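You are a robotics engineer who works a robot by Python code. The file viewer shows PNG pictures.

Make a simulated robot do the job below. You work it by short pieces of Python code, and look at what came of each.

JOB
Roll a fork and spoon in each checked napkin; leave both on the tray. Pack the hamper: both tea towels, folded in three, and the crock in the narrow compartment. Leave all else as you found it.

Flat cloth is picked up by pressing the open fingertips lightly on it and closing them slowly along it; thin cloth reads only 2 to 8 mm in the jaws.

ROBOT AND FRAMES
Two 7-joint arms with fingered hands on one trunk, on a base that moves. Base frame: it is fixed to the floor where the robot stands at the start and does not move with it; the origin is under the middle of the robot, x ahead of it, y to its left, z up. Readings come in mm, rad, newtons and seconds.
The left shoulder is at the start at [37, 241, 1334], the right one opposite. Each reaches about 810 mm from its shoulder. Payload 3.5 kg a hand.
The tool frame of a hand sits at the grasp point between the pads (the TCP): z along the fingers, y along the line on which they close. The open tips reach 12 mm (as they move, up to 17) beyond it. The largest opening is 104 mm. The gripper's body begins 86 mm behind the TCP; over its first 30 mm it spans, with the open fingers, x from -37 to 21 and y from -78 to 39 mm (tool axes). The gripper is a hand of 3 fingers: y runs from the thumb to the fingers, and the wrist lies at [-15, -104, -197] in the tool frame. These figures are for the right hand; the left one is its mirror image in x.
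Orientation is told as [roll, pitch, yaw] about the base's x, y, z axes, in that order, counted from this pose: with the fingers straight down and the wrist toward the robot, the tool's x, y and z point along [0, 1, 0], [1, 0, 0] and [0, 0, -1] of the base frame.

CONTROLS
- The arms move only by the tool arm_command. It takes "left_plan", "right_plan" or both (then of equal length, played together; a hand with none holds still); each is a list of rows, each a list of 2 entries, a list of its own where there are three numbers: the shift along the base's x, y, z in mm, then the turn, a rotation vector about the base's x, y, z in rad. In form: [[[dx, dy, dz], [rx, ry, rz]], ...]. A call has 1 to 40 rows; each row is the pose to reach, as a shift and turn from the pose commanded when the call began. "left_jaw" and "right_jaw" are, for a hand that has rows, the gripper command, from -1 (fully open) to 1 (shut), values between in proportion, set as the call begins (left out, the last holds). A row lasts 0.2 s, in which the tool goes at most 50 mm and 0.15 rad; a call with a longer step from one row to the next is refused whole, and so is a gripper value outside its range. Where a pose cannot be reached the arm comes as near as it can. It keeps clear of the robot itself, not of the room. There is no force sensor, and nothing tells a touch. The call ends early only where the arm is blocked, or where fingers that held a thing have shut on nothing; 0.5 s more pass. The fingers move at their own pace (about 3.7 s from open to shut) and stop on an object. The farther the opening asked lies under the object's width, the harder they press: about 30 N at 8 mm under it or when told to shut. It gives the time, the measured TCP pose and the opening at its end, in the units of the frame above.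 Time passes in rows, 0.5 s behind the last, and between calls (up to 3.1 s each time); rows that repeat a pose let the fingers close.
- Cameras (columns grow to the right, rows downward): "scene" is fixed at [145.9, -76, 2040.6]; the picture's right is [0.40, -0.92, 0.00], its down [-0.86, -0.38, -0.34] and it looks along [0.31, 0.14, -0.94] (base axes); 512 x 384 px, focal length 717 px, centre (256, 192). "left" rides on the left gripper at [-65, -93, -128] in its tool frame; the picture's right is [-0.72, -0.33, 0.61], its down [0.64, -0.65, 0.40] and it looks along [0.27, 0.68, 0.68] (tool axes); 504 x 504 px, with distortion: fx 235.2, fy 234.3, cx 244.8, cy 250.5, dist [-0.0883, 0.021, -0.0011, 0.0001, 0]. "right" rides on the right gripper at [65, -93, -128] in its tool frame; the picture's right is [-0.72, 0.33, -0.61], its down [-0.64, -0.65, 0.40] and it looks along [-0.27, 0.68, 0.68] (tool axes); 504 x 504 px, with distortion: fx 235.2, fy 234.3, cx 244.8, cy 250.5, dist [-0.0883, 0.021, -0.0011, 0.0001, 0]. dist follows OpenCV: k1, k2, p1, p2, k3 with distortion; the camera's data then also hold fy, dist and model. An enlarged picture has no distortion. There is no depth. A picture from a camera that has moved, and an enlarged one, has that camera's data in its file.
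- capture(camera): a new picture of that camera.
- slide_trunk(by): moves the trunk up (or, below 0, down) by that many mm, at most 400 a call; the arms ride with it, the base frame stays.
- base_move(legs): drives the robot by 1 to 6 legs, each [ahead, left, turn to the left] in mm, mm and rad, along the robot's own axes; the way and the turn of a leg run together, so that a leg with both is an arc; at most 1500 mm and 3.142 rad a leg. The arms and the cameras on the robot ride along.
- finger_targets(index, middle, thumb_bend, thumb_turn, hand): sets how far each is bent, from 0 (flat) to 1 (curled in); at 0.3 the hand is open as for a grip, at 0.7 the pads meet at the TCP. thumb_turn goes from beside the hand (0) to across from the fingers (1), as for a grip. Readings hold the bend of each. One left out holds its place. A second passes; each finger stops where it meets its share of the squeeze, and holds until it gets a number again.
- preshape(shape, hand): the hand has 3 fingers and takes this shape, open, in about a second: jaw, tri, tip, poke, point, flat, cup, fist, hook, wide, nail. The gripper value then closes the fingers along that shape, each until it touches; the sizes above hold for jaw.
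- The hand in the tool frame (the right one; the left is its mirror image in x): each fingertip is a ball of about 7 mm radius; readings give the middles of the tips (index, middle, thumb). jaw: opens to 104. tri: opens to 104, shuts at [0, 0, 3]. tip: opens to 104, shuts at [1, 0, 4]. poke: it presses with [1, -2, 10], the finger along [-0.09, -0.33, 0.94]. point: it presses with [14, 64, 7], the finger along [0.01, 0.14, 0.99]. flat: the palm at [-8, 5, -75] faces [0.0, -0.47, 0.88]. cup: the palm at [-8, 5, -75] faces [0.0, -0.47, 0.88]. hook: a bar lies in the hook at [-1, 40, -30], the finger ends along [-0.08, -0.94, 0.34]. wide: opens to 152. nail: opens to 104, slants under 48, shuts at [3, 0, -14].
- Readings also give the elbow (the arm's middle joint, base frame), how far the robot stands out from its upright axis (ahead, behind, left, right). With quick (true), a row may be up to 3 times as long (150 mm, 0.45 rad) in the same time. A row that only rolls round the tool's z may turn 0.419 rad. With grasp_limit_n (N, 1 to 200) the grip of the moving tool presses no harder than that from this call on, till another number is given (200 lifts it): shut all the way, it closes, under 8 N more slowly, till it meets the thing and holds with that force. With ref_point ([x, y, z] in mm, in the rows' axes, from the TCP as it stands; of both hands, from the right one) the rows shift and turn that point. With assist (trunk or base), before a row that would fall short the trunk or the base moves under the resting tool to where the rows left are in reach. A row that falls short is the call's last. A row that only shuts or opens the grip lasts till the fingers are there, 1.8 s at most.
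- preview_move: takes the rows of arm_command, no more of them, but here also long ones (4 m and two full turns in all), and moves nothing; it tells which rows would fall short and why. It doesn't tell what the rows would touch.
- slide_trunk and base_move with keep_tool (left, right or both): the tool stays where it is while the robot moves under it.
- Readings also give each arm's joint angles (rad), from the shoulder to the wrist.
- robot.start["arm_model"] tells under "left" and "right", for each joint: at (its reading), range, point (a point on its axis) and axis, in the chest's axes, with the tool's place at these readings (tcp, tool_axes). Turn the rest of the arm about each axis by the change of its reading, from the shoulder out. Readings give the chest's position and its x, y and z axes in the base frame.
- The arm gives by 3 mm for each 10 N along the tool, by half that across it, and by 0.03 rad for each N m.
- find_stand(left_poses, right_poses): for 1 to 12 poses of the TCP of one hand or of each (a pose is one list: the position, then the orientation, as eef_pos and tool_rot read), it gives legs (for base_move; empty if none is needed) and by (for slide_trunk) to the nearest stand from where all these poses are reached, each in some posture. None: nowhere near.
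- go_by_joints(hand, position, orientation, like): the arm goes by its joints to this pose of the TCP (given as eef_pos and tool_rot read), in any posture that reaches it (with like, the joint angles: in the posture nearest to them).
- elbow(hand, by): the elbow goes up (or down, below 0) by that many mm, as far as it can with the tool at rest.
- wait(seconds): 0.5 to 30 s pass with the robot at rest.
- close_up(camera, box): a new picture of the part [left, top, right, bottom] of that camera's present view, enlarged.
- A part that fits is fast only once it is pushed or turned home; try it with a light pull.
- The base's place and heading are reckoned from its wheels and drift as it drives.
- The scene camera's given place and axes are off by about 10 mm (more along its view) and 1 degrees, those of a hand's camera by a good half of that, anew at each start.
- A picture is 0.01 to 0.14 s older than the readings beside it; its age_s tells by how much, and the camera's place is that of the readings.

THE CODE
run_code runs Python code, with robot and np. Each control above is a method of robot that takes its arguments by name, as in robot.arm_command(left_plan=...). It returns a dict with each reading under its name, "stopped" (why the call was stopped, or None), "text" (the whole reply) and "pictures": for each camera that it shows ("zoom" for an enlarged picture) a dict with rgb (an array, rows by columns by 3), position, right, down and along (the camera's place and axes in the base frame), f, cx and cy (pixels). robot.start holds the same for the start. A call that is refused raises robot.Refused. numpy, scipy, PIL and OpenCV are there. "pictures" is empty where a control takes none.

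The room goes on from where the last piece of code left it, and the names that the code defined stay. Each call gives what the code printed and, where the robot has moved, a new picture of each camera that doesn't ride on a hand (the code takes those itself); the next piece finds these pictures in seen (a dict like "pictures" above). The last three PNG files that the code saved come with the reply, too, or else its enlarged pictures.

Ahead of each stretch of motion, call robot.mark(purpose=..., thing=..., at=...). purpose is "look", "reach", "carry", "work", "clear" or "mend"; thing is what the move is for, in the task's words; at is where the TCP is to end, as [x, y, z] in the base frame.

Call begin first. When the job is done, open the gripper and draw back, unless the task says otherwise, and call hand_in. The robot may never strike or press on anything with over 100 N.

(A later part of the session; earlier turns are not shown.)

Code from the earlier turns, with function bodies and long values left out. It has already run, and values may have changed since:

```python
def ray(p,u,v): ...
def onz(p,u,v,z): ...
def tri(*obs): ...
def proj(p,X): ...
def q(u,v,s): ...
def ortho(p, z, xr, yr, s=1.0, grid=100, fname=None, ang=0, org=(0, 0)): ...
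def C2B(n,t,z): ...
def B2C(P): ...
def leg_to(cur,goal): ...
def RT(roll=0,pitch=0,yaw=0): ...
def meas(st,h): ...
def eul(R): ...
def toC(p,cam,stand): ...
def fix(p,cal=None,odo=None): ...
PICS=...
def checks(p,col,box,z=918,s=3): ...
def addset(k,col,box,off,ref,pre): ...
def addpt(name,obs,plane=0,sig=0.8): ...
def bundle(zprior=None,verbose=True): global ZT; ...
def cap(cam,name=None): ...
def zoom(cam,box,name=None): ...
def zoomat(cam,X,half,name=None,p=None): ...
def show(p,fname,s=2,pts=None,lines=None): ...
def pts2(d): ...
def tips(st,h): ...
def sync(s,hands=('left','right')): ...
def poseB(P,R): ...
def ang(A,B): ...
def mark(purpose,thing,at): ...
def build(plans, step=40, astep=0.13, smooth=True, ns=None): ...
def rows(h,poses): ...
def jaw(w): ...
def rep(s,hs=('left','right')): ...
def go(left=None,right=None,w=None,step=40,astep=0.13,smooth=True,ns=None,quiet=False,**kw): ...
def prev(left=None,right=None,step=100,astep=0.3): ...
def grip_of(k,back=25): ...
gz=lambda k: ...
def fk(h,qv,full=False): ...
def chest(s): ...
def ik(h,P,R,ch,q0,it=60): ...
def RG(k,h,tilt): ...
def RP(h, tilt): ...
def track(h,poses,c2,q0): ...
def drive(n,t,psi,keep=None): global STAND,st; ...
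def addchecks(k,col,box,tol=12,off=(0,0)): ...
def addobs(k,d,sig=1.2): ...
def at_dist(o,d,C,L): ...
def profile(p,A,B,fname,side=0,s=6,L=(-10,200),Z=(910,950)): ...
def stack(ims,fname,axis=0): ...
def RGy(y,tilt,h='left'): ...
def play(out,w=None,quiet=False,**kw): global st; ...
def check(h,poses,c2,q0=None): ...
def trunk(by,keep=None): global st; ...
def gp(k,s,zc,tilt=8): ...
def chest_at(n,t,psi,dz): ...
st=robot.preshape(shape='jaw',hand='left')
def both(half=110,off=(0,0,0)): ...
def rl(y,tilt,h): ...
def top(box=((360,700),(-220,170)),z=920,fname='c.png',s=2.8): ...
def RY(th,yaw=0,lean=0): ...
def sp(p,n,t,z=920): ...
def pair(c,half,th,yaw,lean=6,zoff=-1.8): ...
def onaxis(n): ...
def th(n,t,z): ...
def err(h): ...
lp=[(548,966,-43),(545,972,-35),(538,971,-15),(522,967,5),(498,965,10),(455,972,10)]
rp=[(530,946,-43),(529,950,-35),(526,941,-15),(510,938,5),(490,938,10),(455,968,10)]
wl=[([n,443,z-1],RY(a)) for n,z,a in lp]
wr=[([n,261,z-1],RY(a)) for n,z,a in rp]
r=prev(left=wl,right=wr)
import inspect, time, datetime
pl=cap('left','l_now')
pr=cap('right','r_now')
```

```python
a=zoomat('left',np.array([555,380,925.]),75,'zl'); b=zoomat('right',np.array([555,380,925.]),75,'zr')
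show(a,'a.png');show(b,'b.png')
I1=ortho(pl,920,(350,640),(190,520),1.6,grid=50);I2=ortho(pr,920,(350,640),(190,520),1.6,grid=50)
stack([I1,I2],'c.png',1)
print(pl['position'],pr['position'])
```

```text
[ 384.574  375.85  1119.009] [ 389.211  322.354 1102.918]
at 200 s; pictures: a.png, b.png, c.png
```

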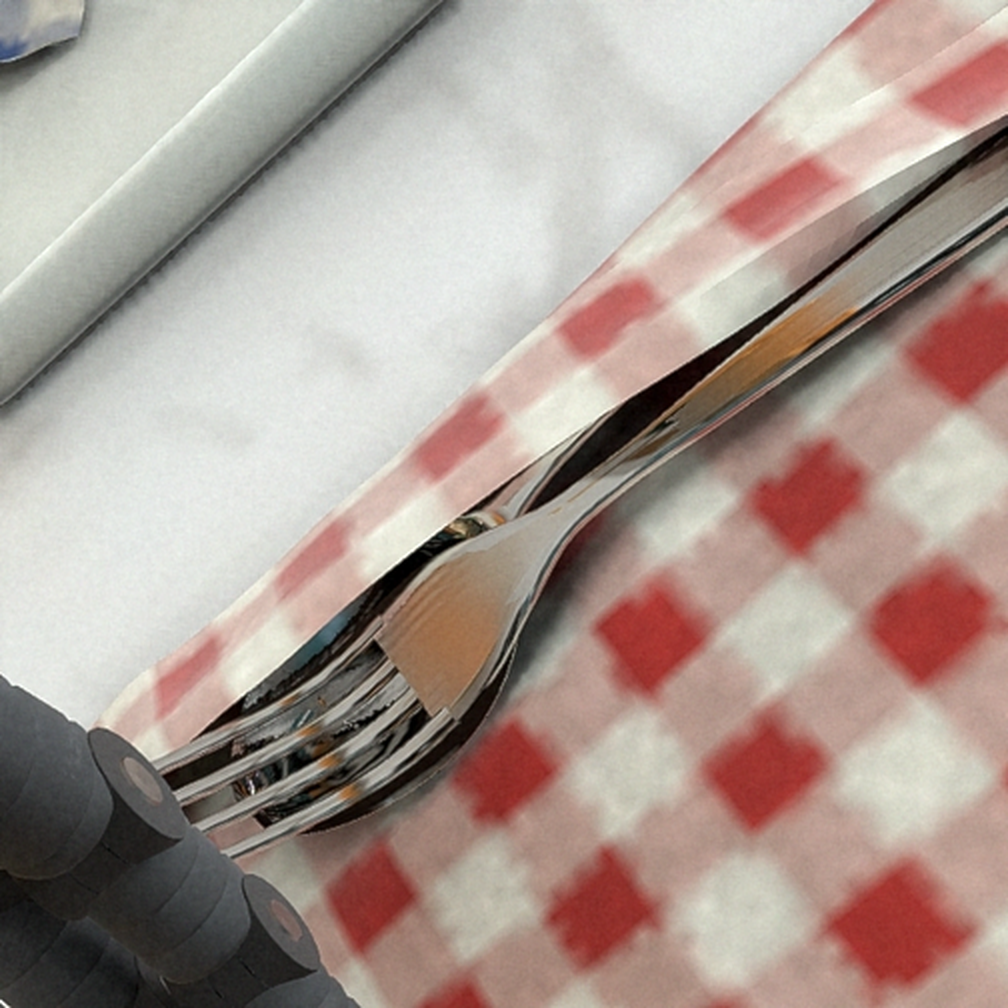

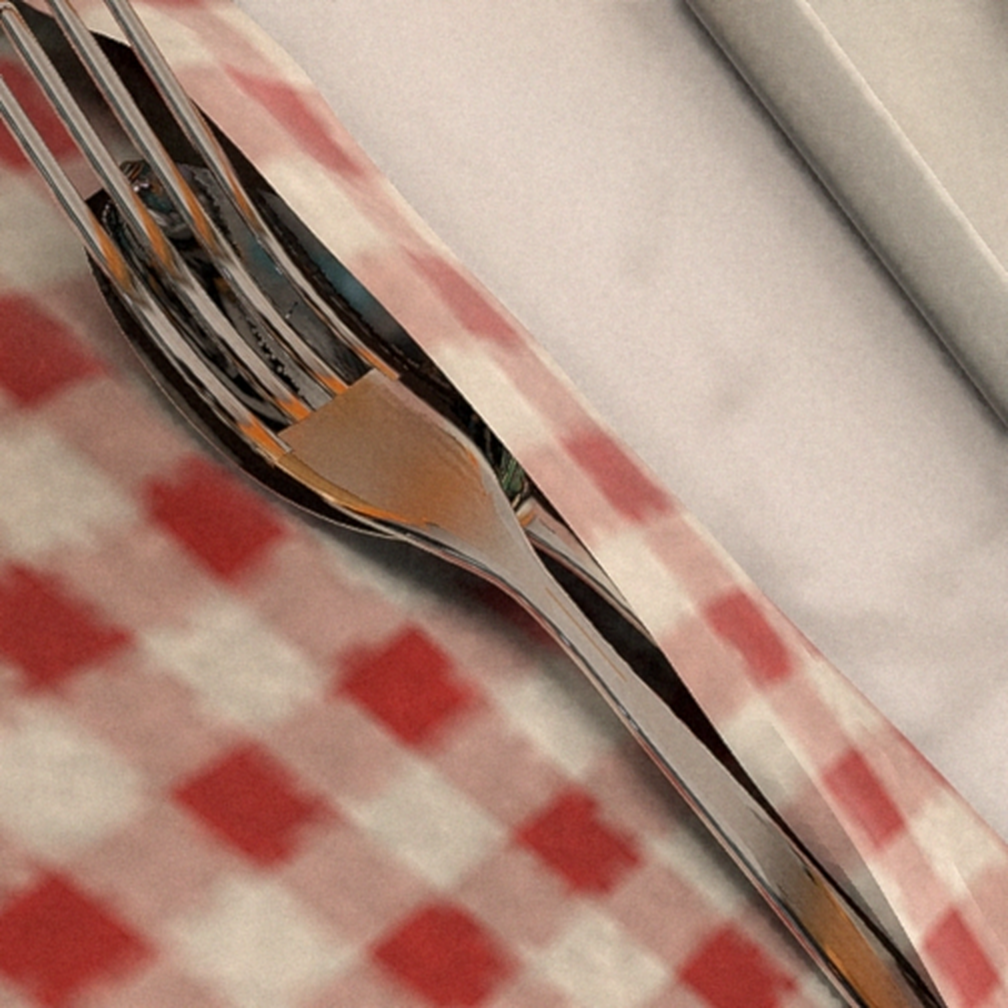

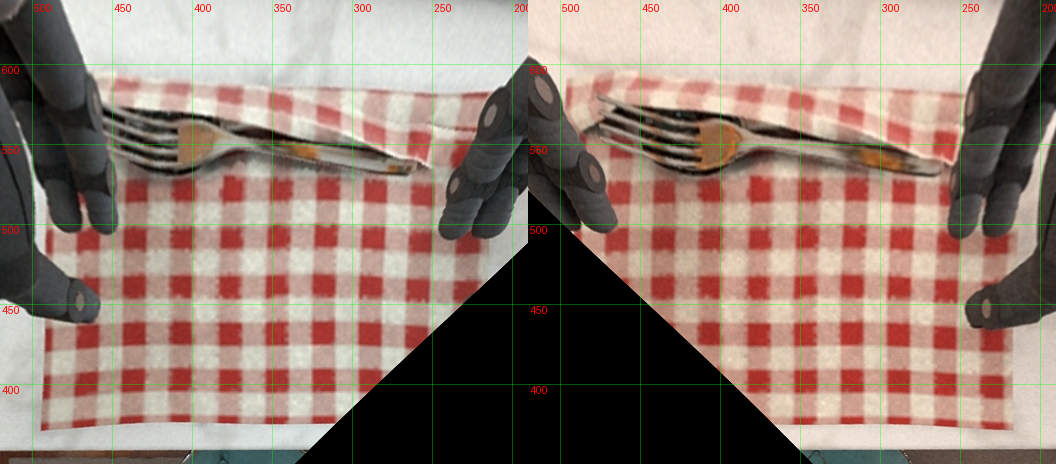

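```python
a2=zoomat('left',np.array([560,260,922.]),45,'zl2'); b2=zoomat('right',np.array([570,450,925.]),45,'zr2')
show(a2,'a.png');show(b2,'b.png')
c2=zoomat('right',np.array([560,290,922.]),60,'zr3');show(c2,'c.png')
for nm,(u1,v1,u2,v2) in {'red1':(608,315,615,472),'red2':(785,196,748,638),'red0':(458,438,470,300),'forkcornerF':(383,622,375,372),'forkcornerN':(437,712,283,432)}.items():
    print(nm,tri((a,*q(u1,v1,2)),(b,*q(u2,v2,2))))
```

```text
red1 (array([501.709, 356.85 , 996.44 ]), [0.3, 0.3])
red2 (array([496.9  , 337.907, 996.911]), [0.3, 0.3])
red0 (array([504.787, 376.053, 996.002]), [0.3, 0.3])
forkcornerF (array([544.803, 403.321, 937.631]), [0.5, 0.5])
forkcornerN (array([531.728, 406.32 , 929.486]), [0.4, 0.4])
at 200 s; pictures: a.png, b.png, c.png
```

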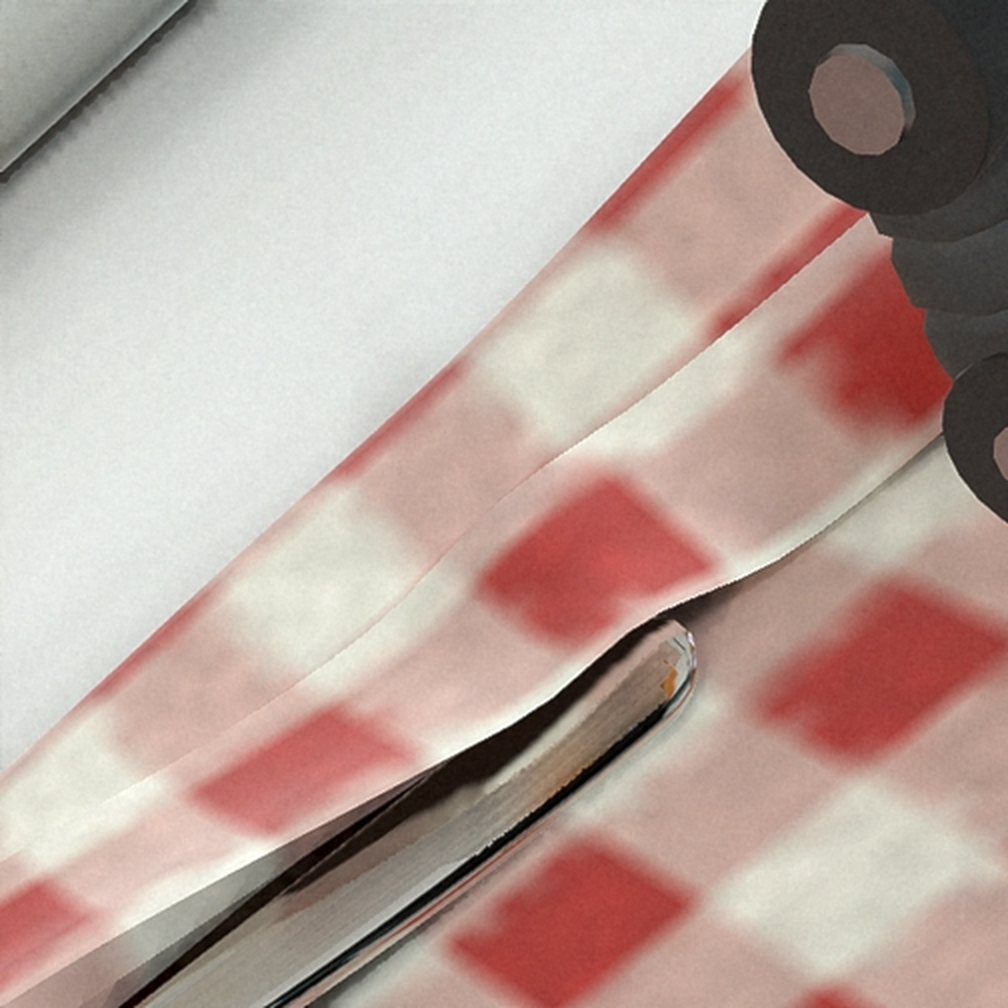

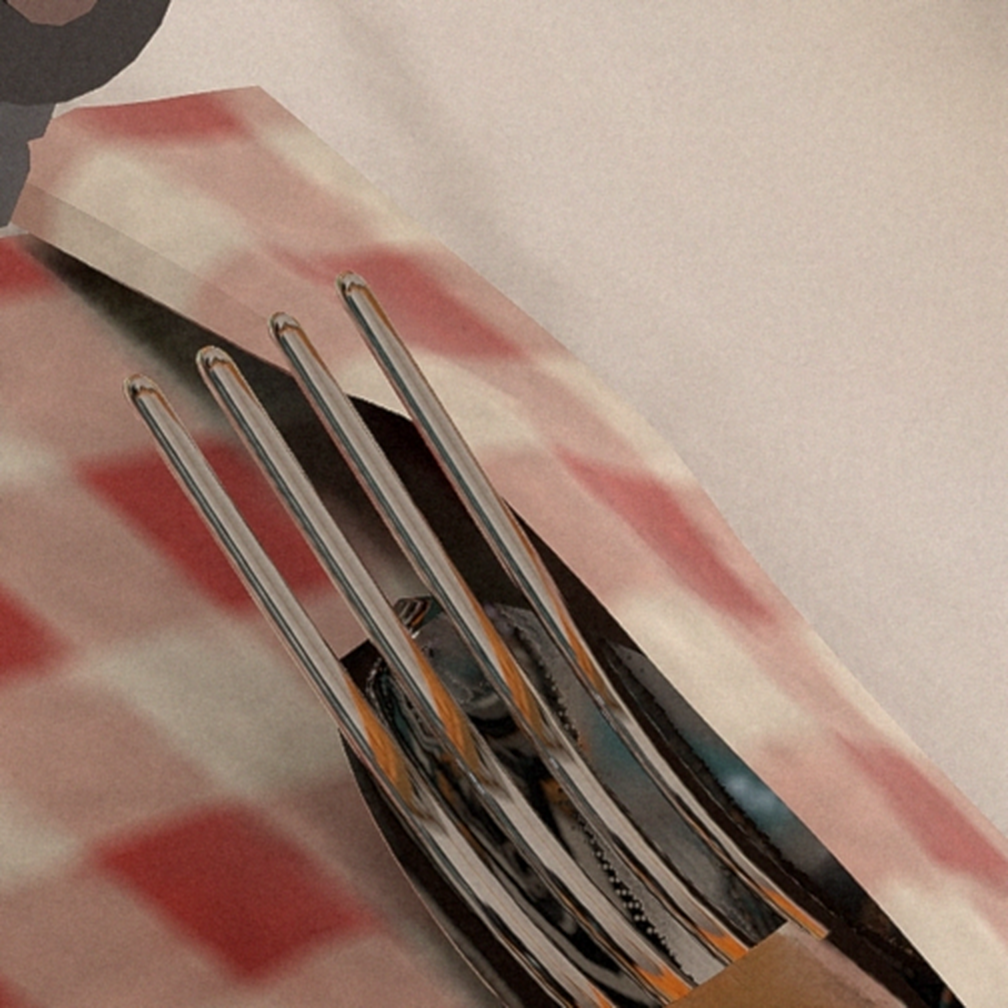

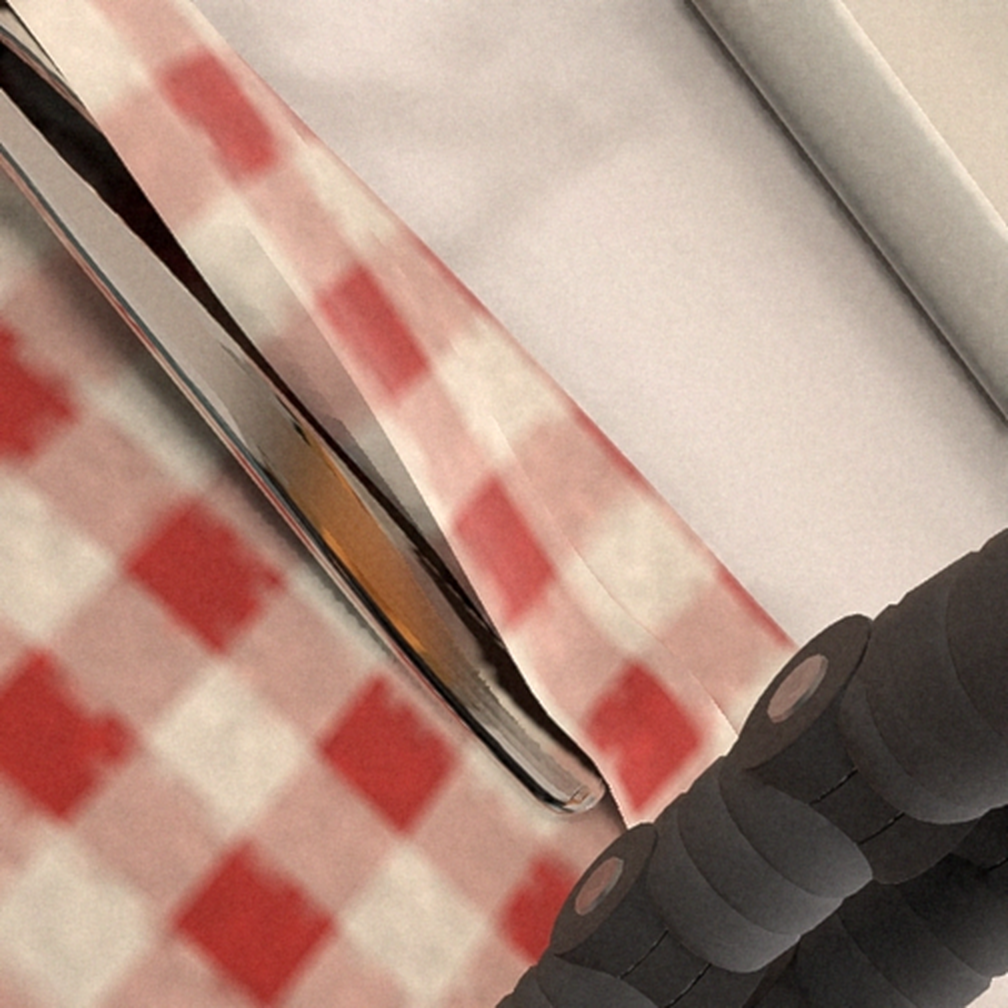

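```python
L=[(185,678),(310,560),(458,438),(608,315),(785,196),(970,90)];Rr=[(290,115),(470,300),(615,472),(748,638),(865,795),(975,950)]
for i,l in enumerate(L):
    for j,r in enumerate(Rr):
        X,e=tri((a,*q(*l,2)),(b,*q(*r,2)))
        if 912<X[2]<950: print(i,j,X.round(1),e)
print('handle red',tri((a2,*q(595,560,2)),(c2,*q(645,735,2))))
print('fork end',tri((a2,*q(688,650,2)),(c2,*q(592,800,2))))
print('hem edge',tri((a2,*q(545,465,2)),(c2,*q(715,705,2))))
print('tines',tri((a,*q(383,622,2)),(b,*q(375,372,2))))
for k in PICS: print(k,end=' ')
```

```text
0 0 [567.8 436.3 937.6] [0.1, 0.1]
1 1 [571.7 407.5 933. ] [0.4, 0.4]
2 2 [563.4 376.1 937. ] [0.3, 0.3]
3 3 [561.8 347.1 934. ] [0.2, 0.2]
4 4 [554.1 318.6 934.4] [0.3, 0.3]
5 5 [554.7 288.5 924. ] [1.5, 1.5]
handle red (array([546.01 , 260.232, 924.032]), [0.2, 0.2])
fork end (array([535.397, 260.464, 919.293]), [0.8, 0.8])
hem edge (array([561.891, 252.516, 920.288]), [0.1, 0.1])
tines (array([544.803, 403.321, 937.631]), [0.5, 0.5])
S0 S1 L0 R0 L1 R1 L1z R1z S1z L2 R2 S2 L3 L3z S3z L4z L4 L5z S5z S6z L7z L8z L9z L10 L10z L11z L11 L12z L12 L13 L14 R14 S14 L15 R15 L16 R16 L17 R17 L18 R18 L19 R19 l_now r_now zl zr zl2 zr2 zr3
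at 200 s; pictures: none, as the robot has not moved
```

```python
def fpose(h,n,t,z,R,dz=-1.9,which='f'):
    T=np.array(st[h+'_fingertips'],float)
    if which=='f':
        W=T[:2]@R.T;o=W.mean(0);o[2]=W[:,2].min()
    else: o=R@T[2]
    return (np.array([n,t,z+dz])-o,R)
Lp=[(604,962),(604,925.5),(588,926),(579,936),(570,947),(556,952),(540,950),(525,942),(510,936),(478,962)]
Rp=[(578,958),(575,927.5),(565,926.3),(555,926.3),(545,926.3),(535,926.3),(524,926),(512,925.8),(500,926),(476,956)]
thl=[28]*7+[24,20,12];thr=[20]*9+[12]
LW=[fpose('left',n,402 if i<9 else 425,z,RY(th)) for i,((n,z),th) in enumerate(zip(Lp,thl))]
RW=[fpose('right',n,226 if i<9 else 245,z,RY(th)) for i,((n,z),th) in enumerate(zip(Rp,thr))]
LW=[(np.array([520,420,985.]),RY(20))]+LW;RW=[(np.array([510,240,975.]),RY(16))]+RW
print([w[0].round(0) for w in LW]);
r=prev(left=LW,right=RW)
```

```text
[array([520., 420., 985.]), array([587., 399., 974.]), array([587., 399., 938.]), array([571., 399., 938.]), array([562., 399., 948.]), array([553., 399., 959.]), array([539., 399., 964.]), array([523., 399., 962.]), array([507., 399., 953.]), array([491., 399., 946.]), array([458., 422., 969.])]
11 rows: every row is in reach
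left fingertips at the last pose, as now bent (base frame): [[174.0, 608.0, 962.0], [166.0, 623.0, 963.0], [135.0, 590.0, 972.0]]
right fingertips at the last pose, as now bent (base frame): [[261.0, 472.0, 955.0], [270.0, 458.0, 956.0], [227.0, 443.0, 965.0]]
at 200 s; pictures: scene
```

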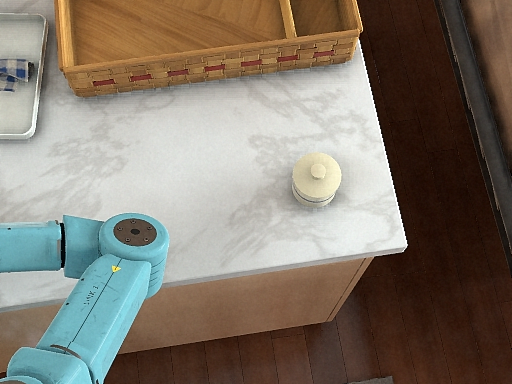

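```python
mark('reach','red checked napkin',LW[2][0])
ok=go(left=LW[:3],right=RW[:3],step=[45,45,20])
if ok:
    mark('work','red checked napkin',LW[-1][0])
    ok=go(left=LW[3:],right=RW[3:],step=[10]*7+[25])
pl=cap('left','l_now'); pr=cap('right','r_now')
a=zoomat('left',np.array([545,350,925.]),130); b=zoomat('right',np.array([545,380,925.]),130)
show(a,'a.png');show(b,'b.png')
stack([ortho(pl,922,(350,640),(190,520),1.6,grid=50),ortho(pr,922,(350,640),(190,520),1.6,grid=50)],'c.png',1)
```

```text
left [586.6 398.2 939.3] [ 0.2 28.   0.2] err [-0.3 -1.   1.6] w 28.9 tips [[-5.8, 21.2, 4.7], [11.5, 21.8, 3.4], [0.6, -22.8, 2.6]]
right [556.  229.6 937.9] [ 0.3 20.1  0.2] err [0.2 0.6 0.9] w 30.8 tips [[5.2, 21.9, 4.2], [-11.2, 21.6, 2.8], [0.4, -23.9, 2.9]]
left [457.5 421.6 970.4] [-0.2 11.9  0.1] err [-0.3 -0.5  1.3] w 28.9 tips [[-5.8, 21.2, 4.7], [11.5, 21.8, 3.4], [0.6, -22.8, 2.6]]
right [455.4 247.7 963.4] [ 0.2 12.   0. ] err [-0.1 -0.3  0.6] w 30.8 tips [[5.2, 21.9, 4.2], [-11.2, 21.6, 2.8], [0.4, -23.9, 2.9]]
at 205 s; pictures: scene, a.png, b.png, c.png
```

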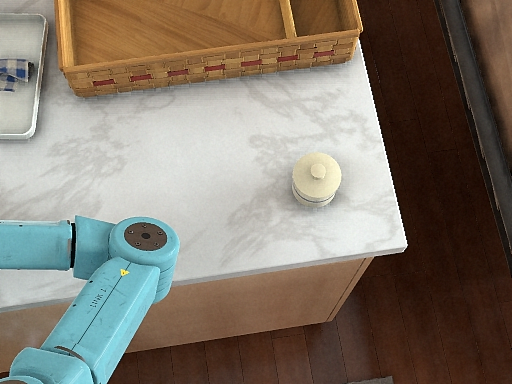

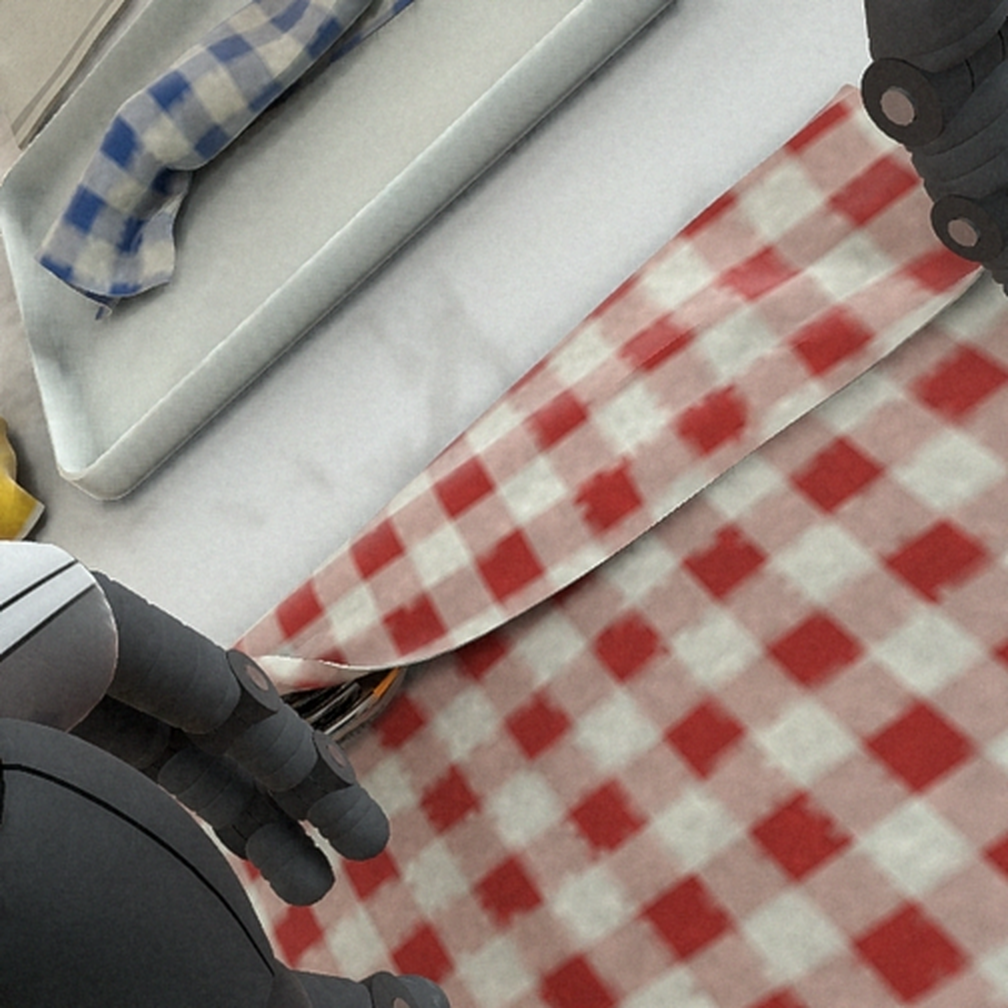

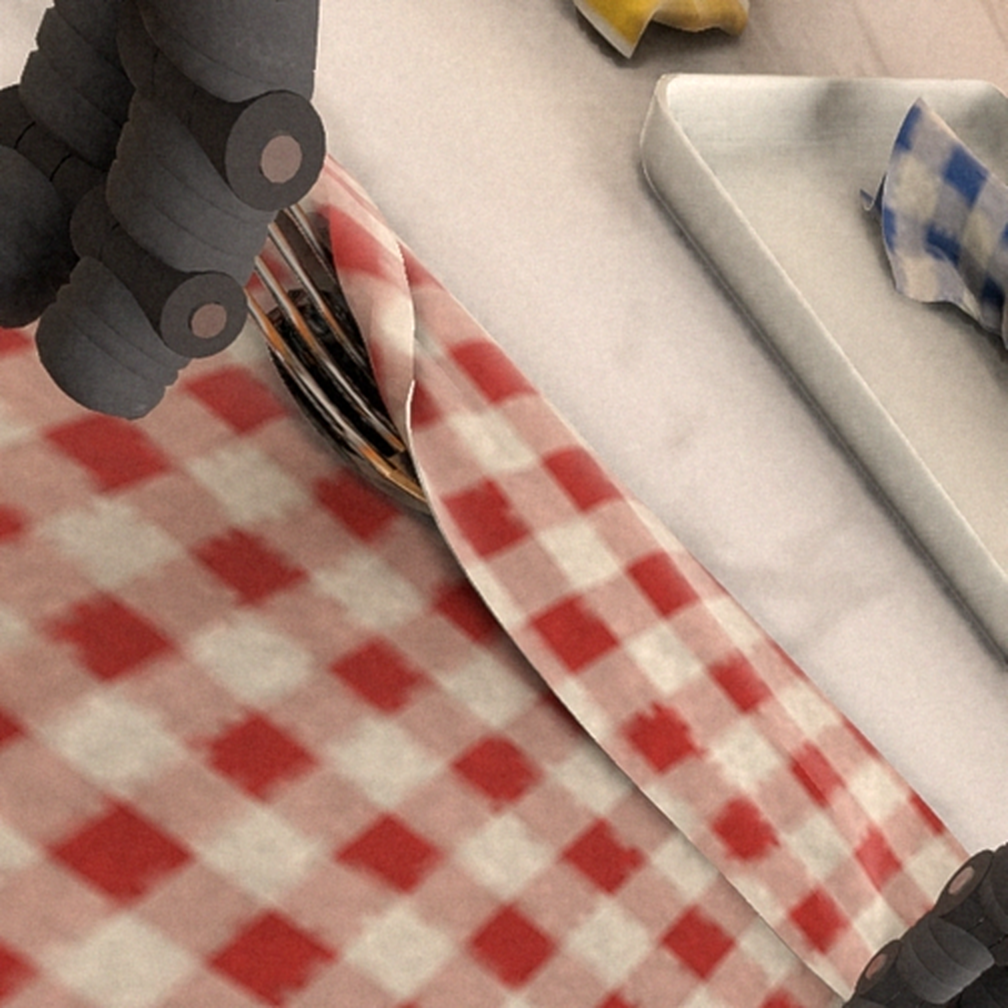

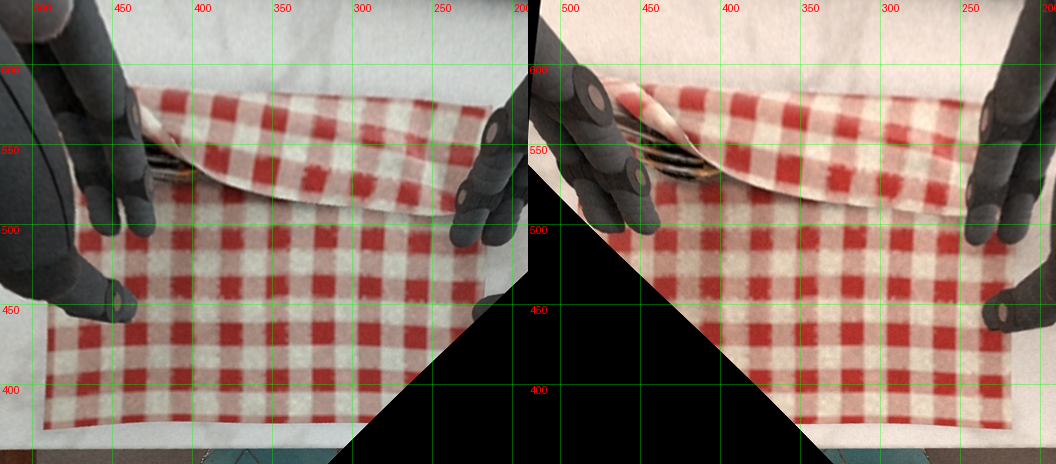

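```python
tl,tr=443,263
n0=455
arc=[(n0-106,950,28),(n0-88,978,33),(n0-62,1006,37),(n0-30,1023,41),(n0+4,1028,45),(n0+36,1021,49),(n0+63,1002,53),(n0+81,976,56),(n0+88,952,58)]
P0l=(np.array([404,tl,922.2]),RY(0.5));P0r=(np.array([404.5,tr,921.6]),RY(0.5))
LA=[(np.array([n,tl,z+0.]),RY(th)) for n,z,th in arc];RA=[(np.array([n,tr,z-1.]),RY(th)) for n,z,th in arc]
r=prev(left=[(P0l[0]+[0,0,20],RY(0.5)),P0l,(np.array([385,tl,935.]),RY(14))]+LA,right=[(P0r[0]+[0,0,20],RY(0.5)),P0r,(np.array([385,tr,934.]),RY(14))]+RA)
if 'every row' in r['text']:
    mark('reach','red checked napkin',P0l[0])
    ok=go(left=[(P0l[0]+[3,0,18],RY(1.5)),(P0l[0]+[0,0,7],RY(.5)),P0l],right=[(P0r[0]+[3,0,18],RY(1.5)),(P0r[0]+[0,0,7],RY(.5)),P0r],step=[30,12,4])
    both(80)
```

```text
12 rows: every row is in reach
left fingertips at the last pose, as now bent (base frame): [[224.0, 666.0, 933.0], [216.0, 681.0, 933.0], [202.0, 658.0, 971.0]]
right fingertips at the last pose, as now bent (base frame): [[316.0, 525.0, 931.0], [326.0, 512.0, 931.0], [300.0, 508.0, 969.0]]
left [404.3 442.3 926.7] [0.1 0.1 0.2] err [ 0.3 -0.7  4.5] w 29.2 tips [[-5.8, 21.2, 4.7], [11.5, 21.8, 3.4], [0.6, -22.8, 2.6]]
right [404.6 263.5 925.4] [ 0.5  0.3 -0.1] err [0.1 0.5 3.8] w 31.1 tips [[5.9, 21.0, 3.7], [-11.2, 21.6, 2.8], [0.4, -23.9, 2.9]]
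at 207 s; pictures: scene, a.png, b.png
```

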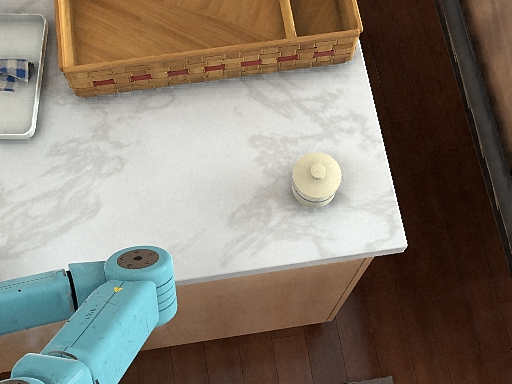

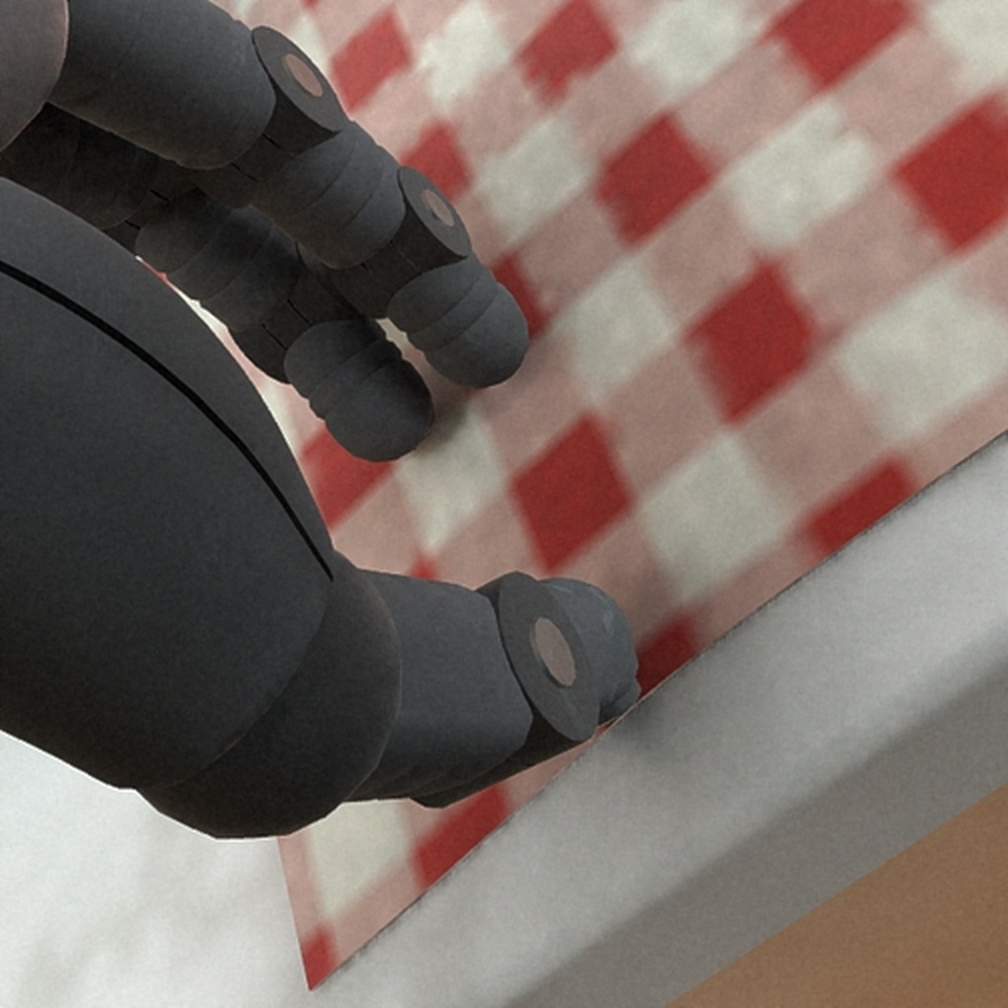

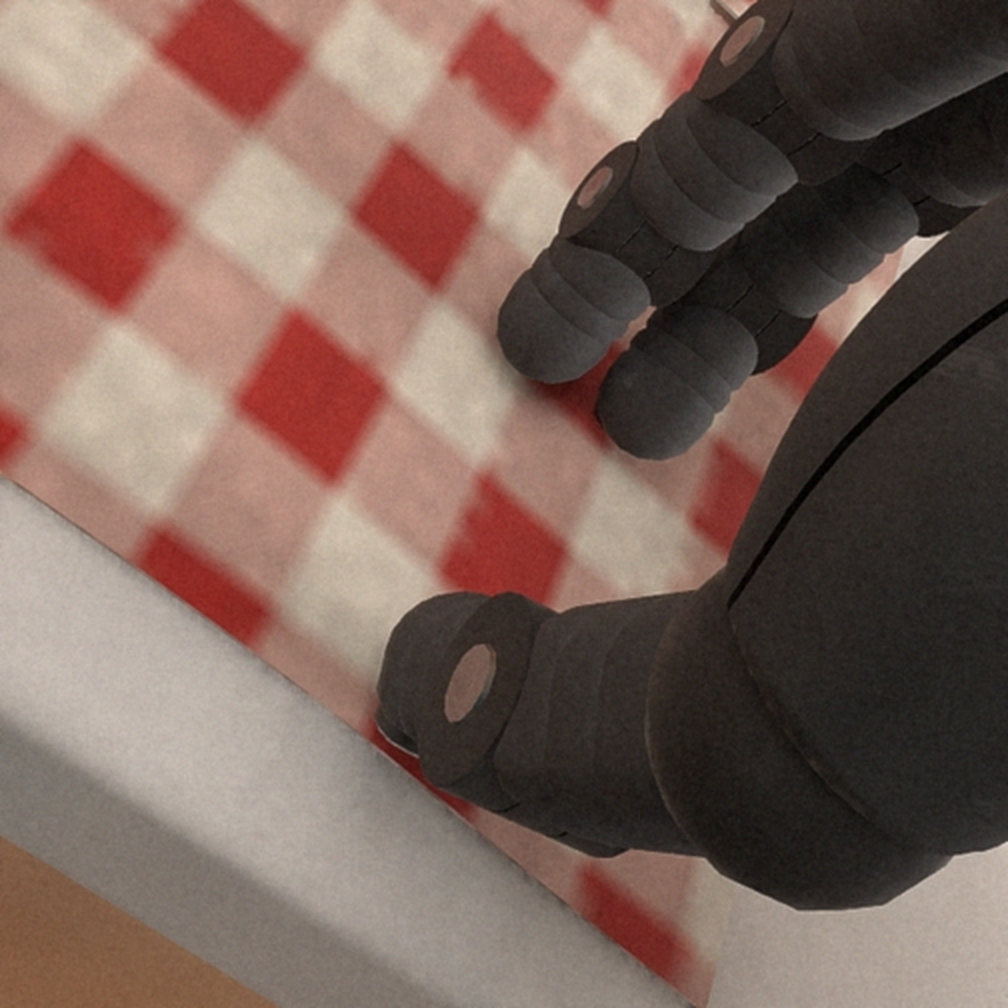

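```python
mark('work','red checked napkin',LA[-1][0])
ok=go(left=[P0l],right=[P0r],w=0,ns=[7],grasp_limit_n=10)
if ok:
    ok=go(left=[(np.array([400,tl,932.]),RY(5)),(np.array([390,tl,942.]),RY(13))],right=[(np.array([400,tr,931.]),RY(5)),(np.array([390,tr,941.]),RY(13))],step=12)
both(120,off=(30,0,-10))
```

```text
left [402.9 441.  927. ] [-0.1  0.4  0.1] err [-1.1 -2.   4.8] w 0.0 tips [[-5.9, 2.7, 3.3], [10.1, -1.3, 4.1], [1.0, -3.9, 3.7]]
right [403.  264.2 925.5] [0.4 0.4 0. ] err [-1.5  1.2  3.9] w 0.0 tips [[4.8, 2.0, 4.3], [-10.0, -2.0, 2.9], [-1.1, -5.4, 3.1]]
left [389.8 442.9 943.4] [ 0.2 12.8  0.1] err [-0.2 -0.1  1.4] w 0.0 tips [[-5.9, 2.7, 3.3], [11.0, -0.8, 4.9], [1.2, -4.9, 3.9]]
right [389.6 263.4 941.6] [ 0.  13.1 -0.1] err [-0.4  0.4  0.6] w 0.0 tips [[5.2, 3.7, 3.4], [-10.2, 0.5, 4.2], [-0.1, -4.9, 2.9]]
at 212 s; pictures: scene, a.png, b.png
```

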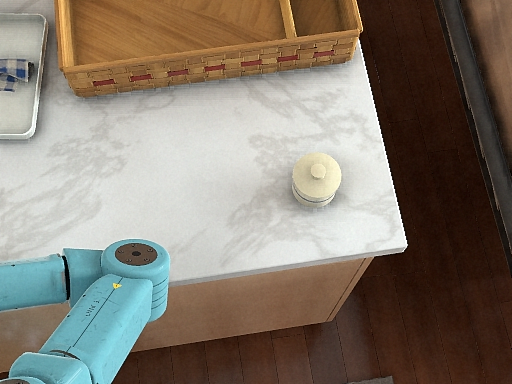

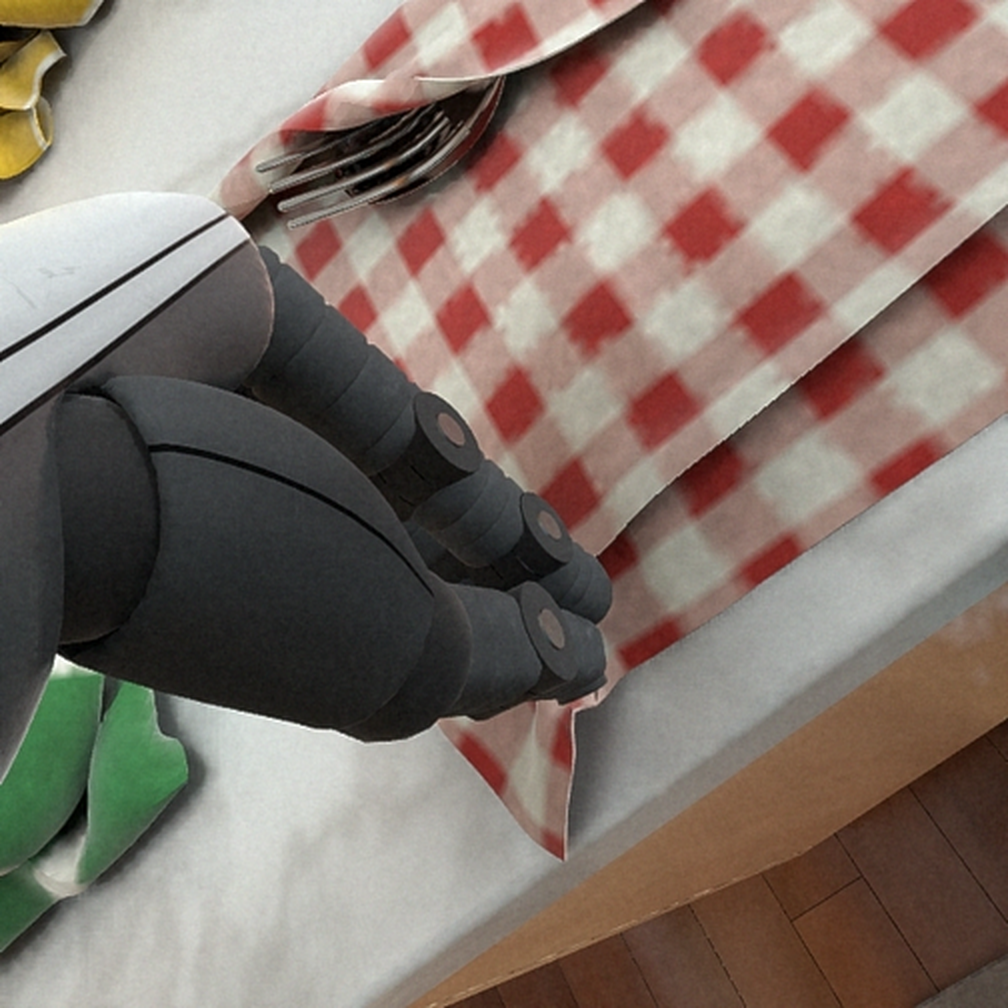

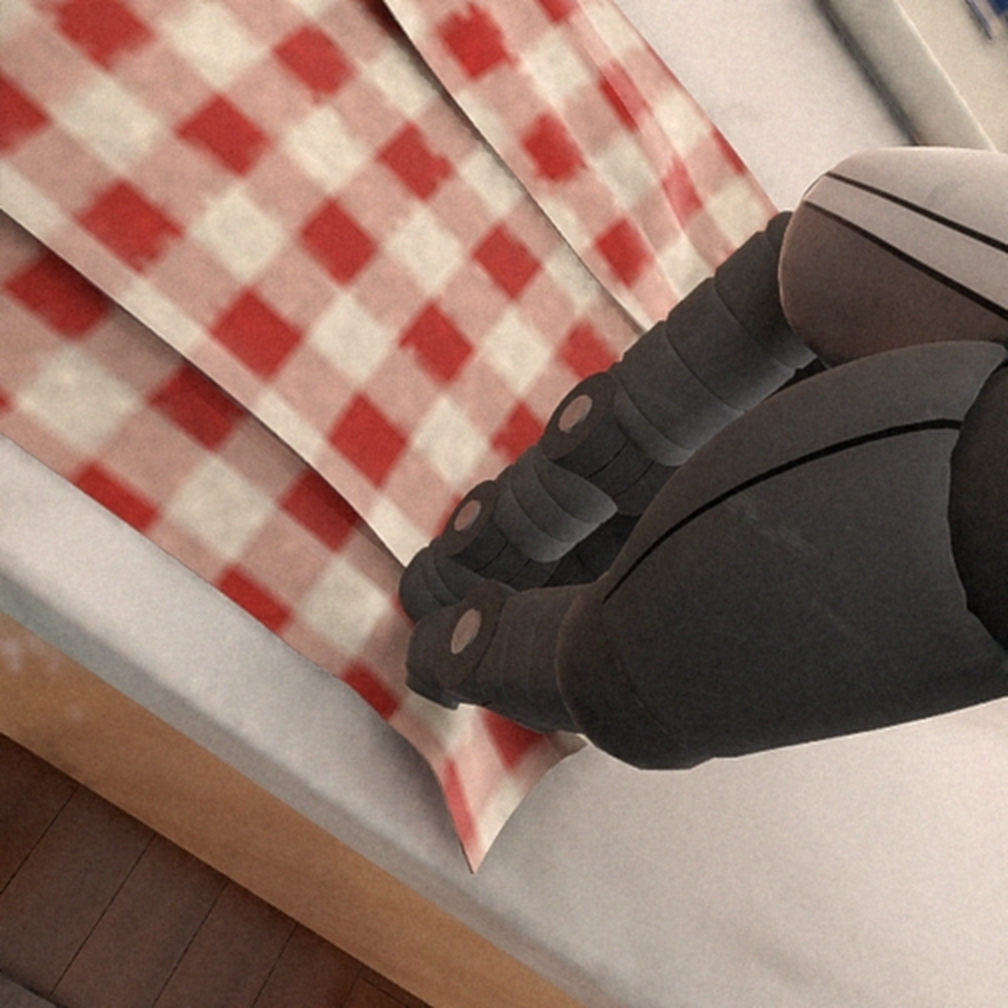

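```python
ok=go(left=LA[:1],right=RA[:1],step=14)
pl=cap('left','l_now'); pr=cap('right','r_now')
show(pl,'a.png');show(pr,'b.png')
stack([ortho(pl,922,(320,610),(190,520),1.6,grid=50),ortho(pr,922,(320,610),(190,520),1.6,grid=50)],'c.png',1)
```

```text
left [348.5 442.7 951.7] [ 0.  27.9  0. ] err [-0.5 -0.3  1.7] w 0.0 tips [[-6.9, 1.2, 3.7], [11.0, 2.8, 4.0], [2.4, -7.5, 3.2]]
right [348.7 263.2 949.6] [ 0.2 28.1  0. ] err [-0.3  0.2  0.6] w 0.0 tips [[7.0, 1.2, 3.3], [-12.5, 1.8, 4.1], [-1.9, -6.9, 3.0]]
at 216 s; pictures: scene, a.png, b.png, c.png
```

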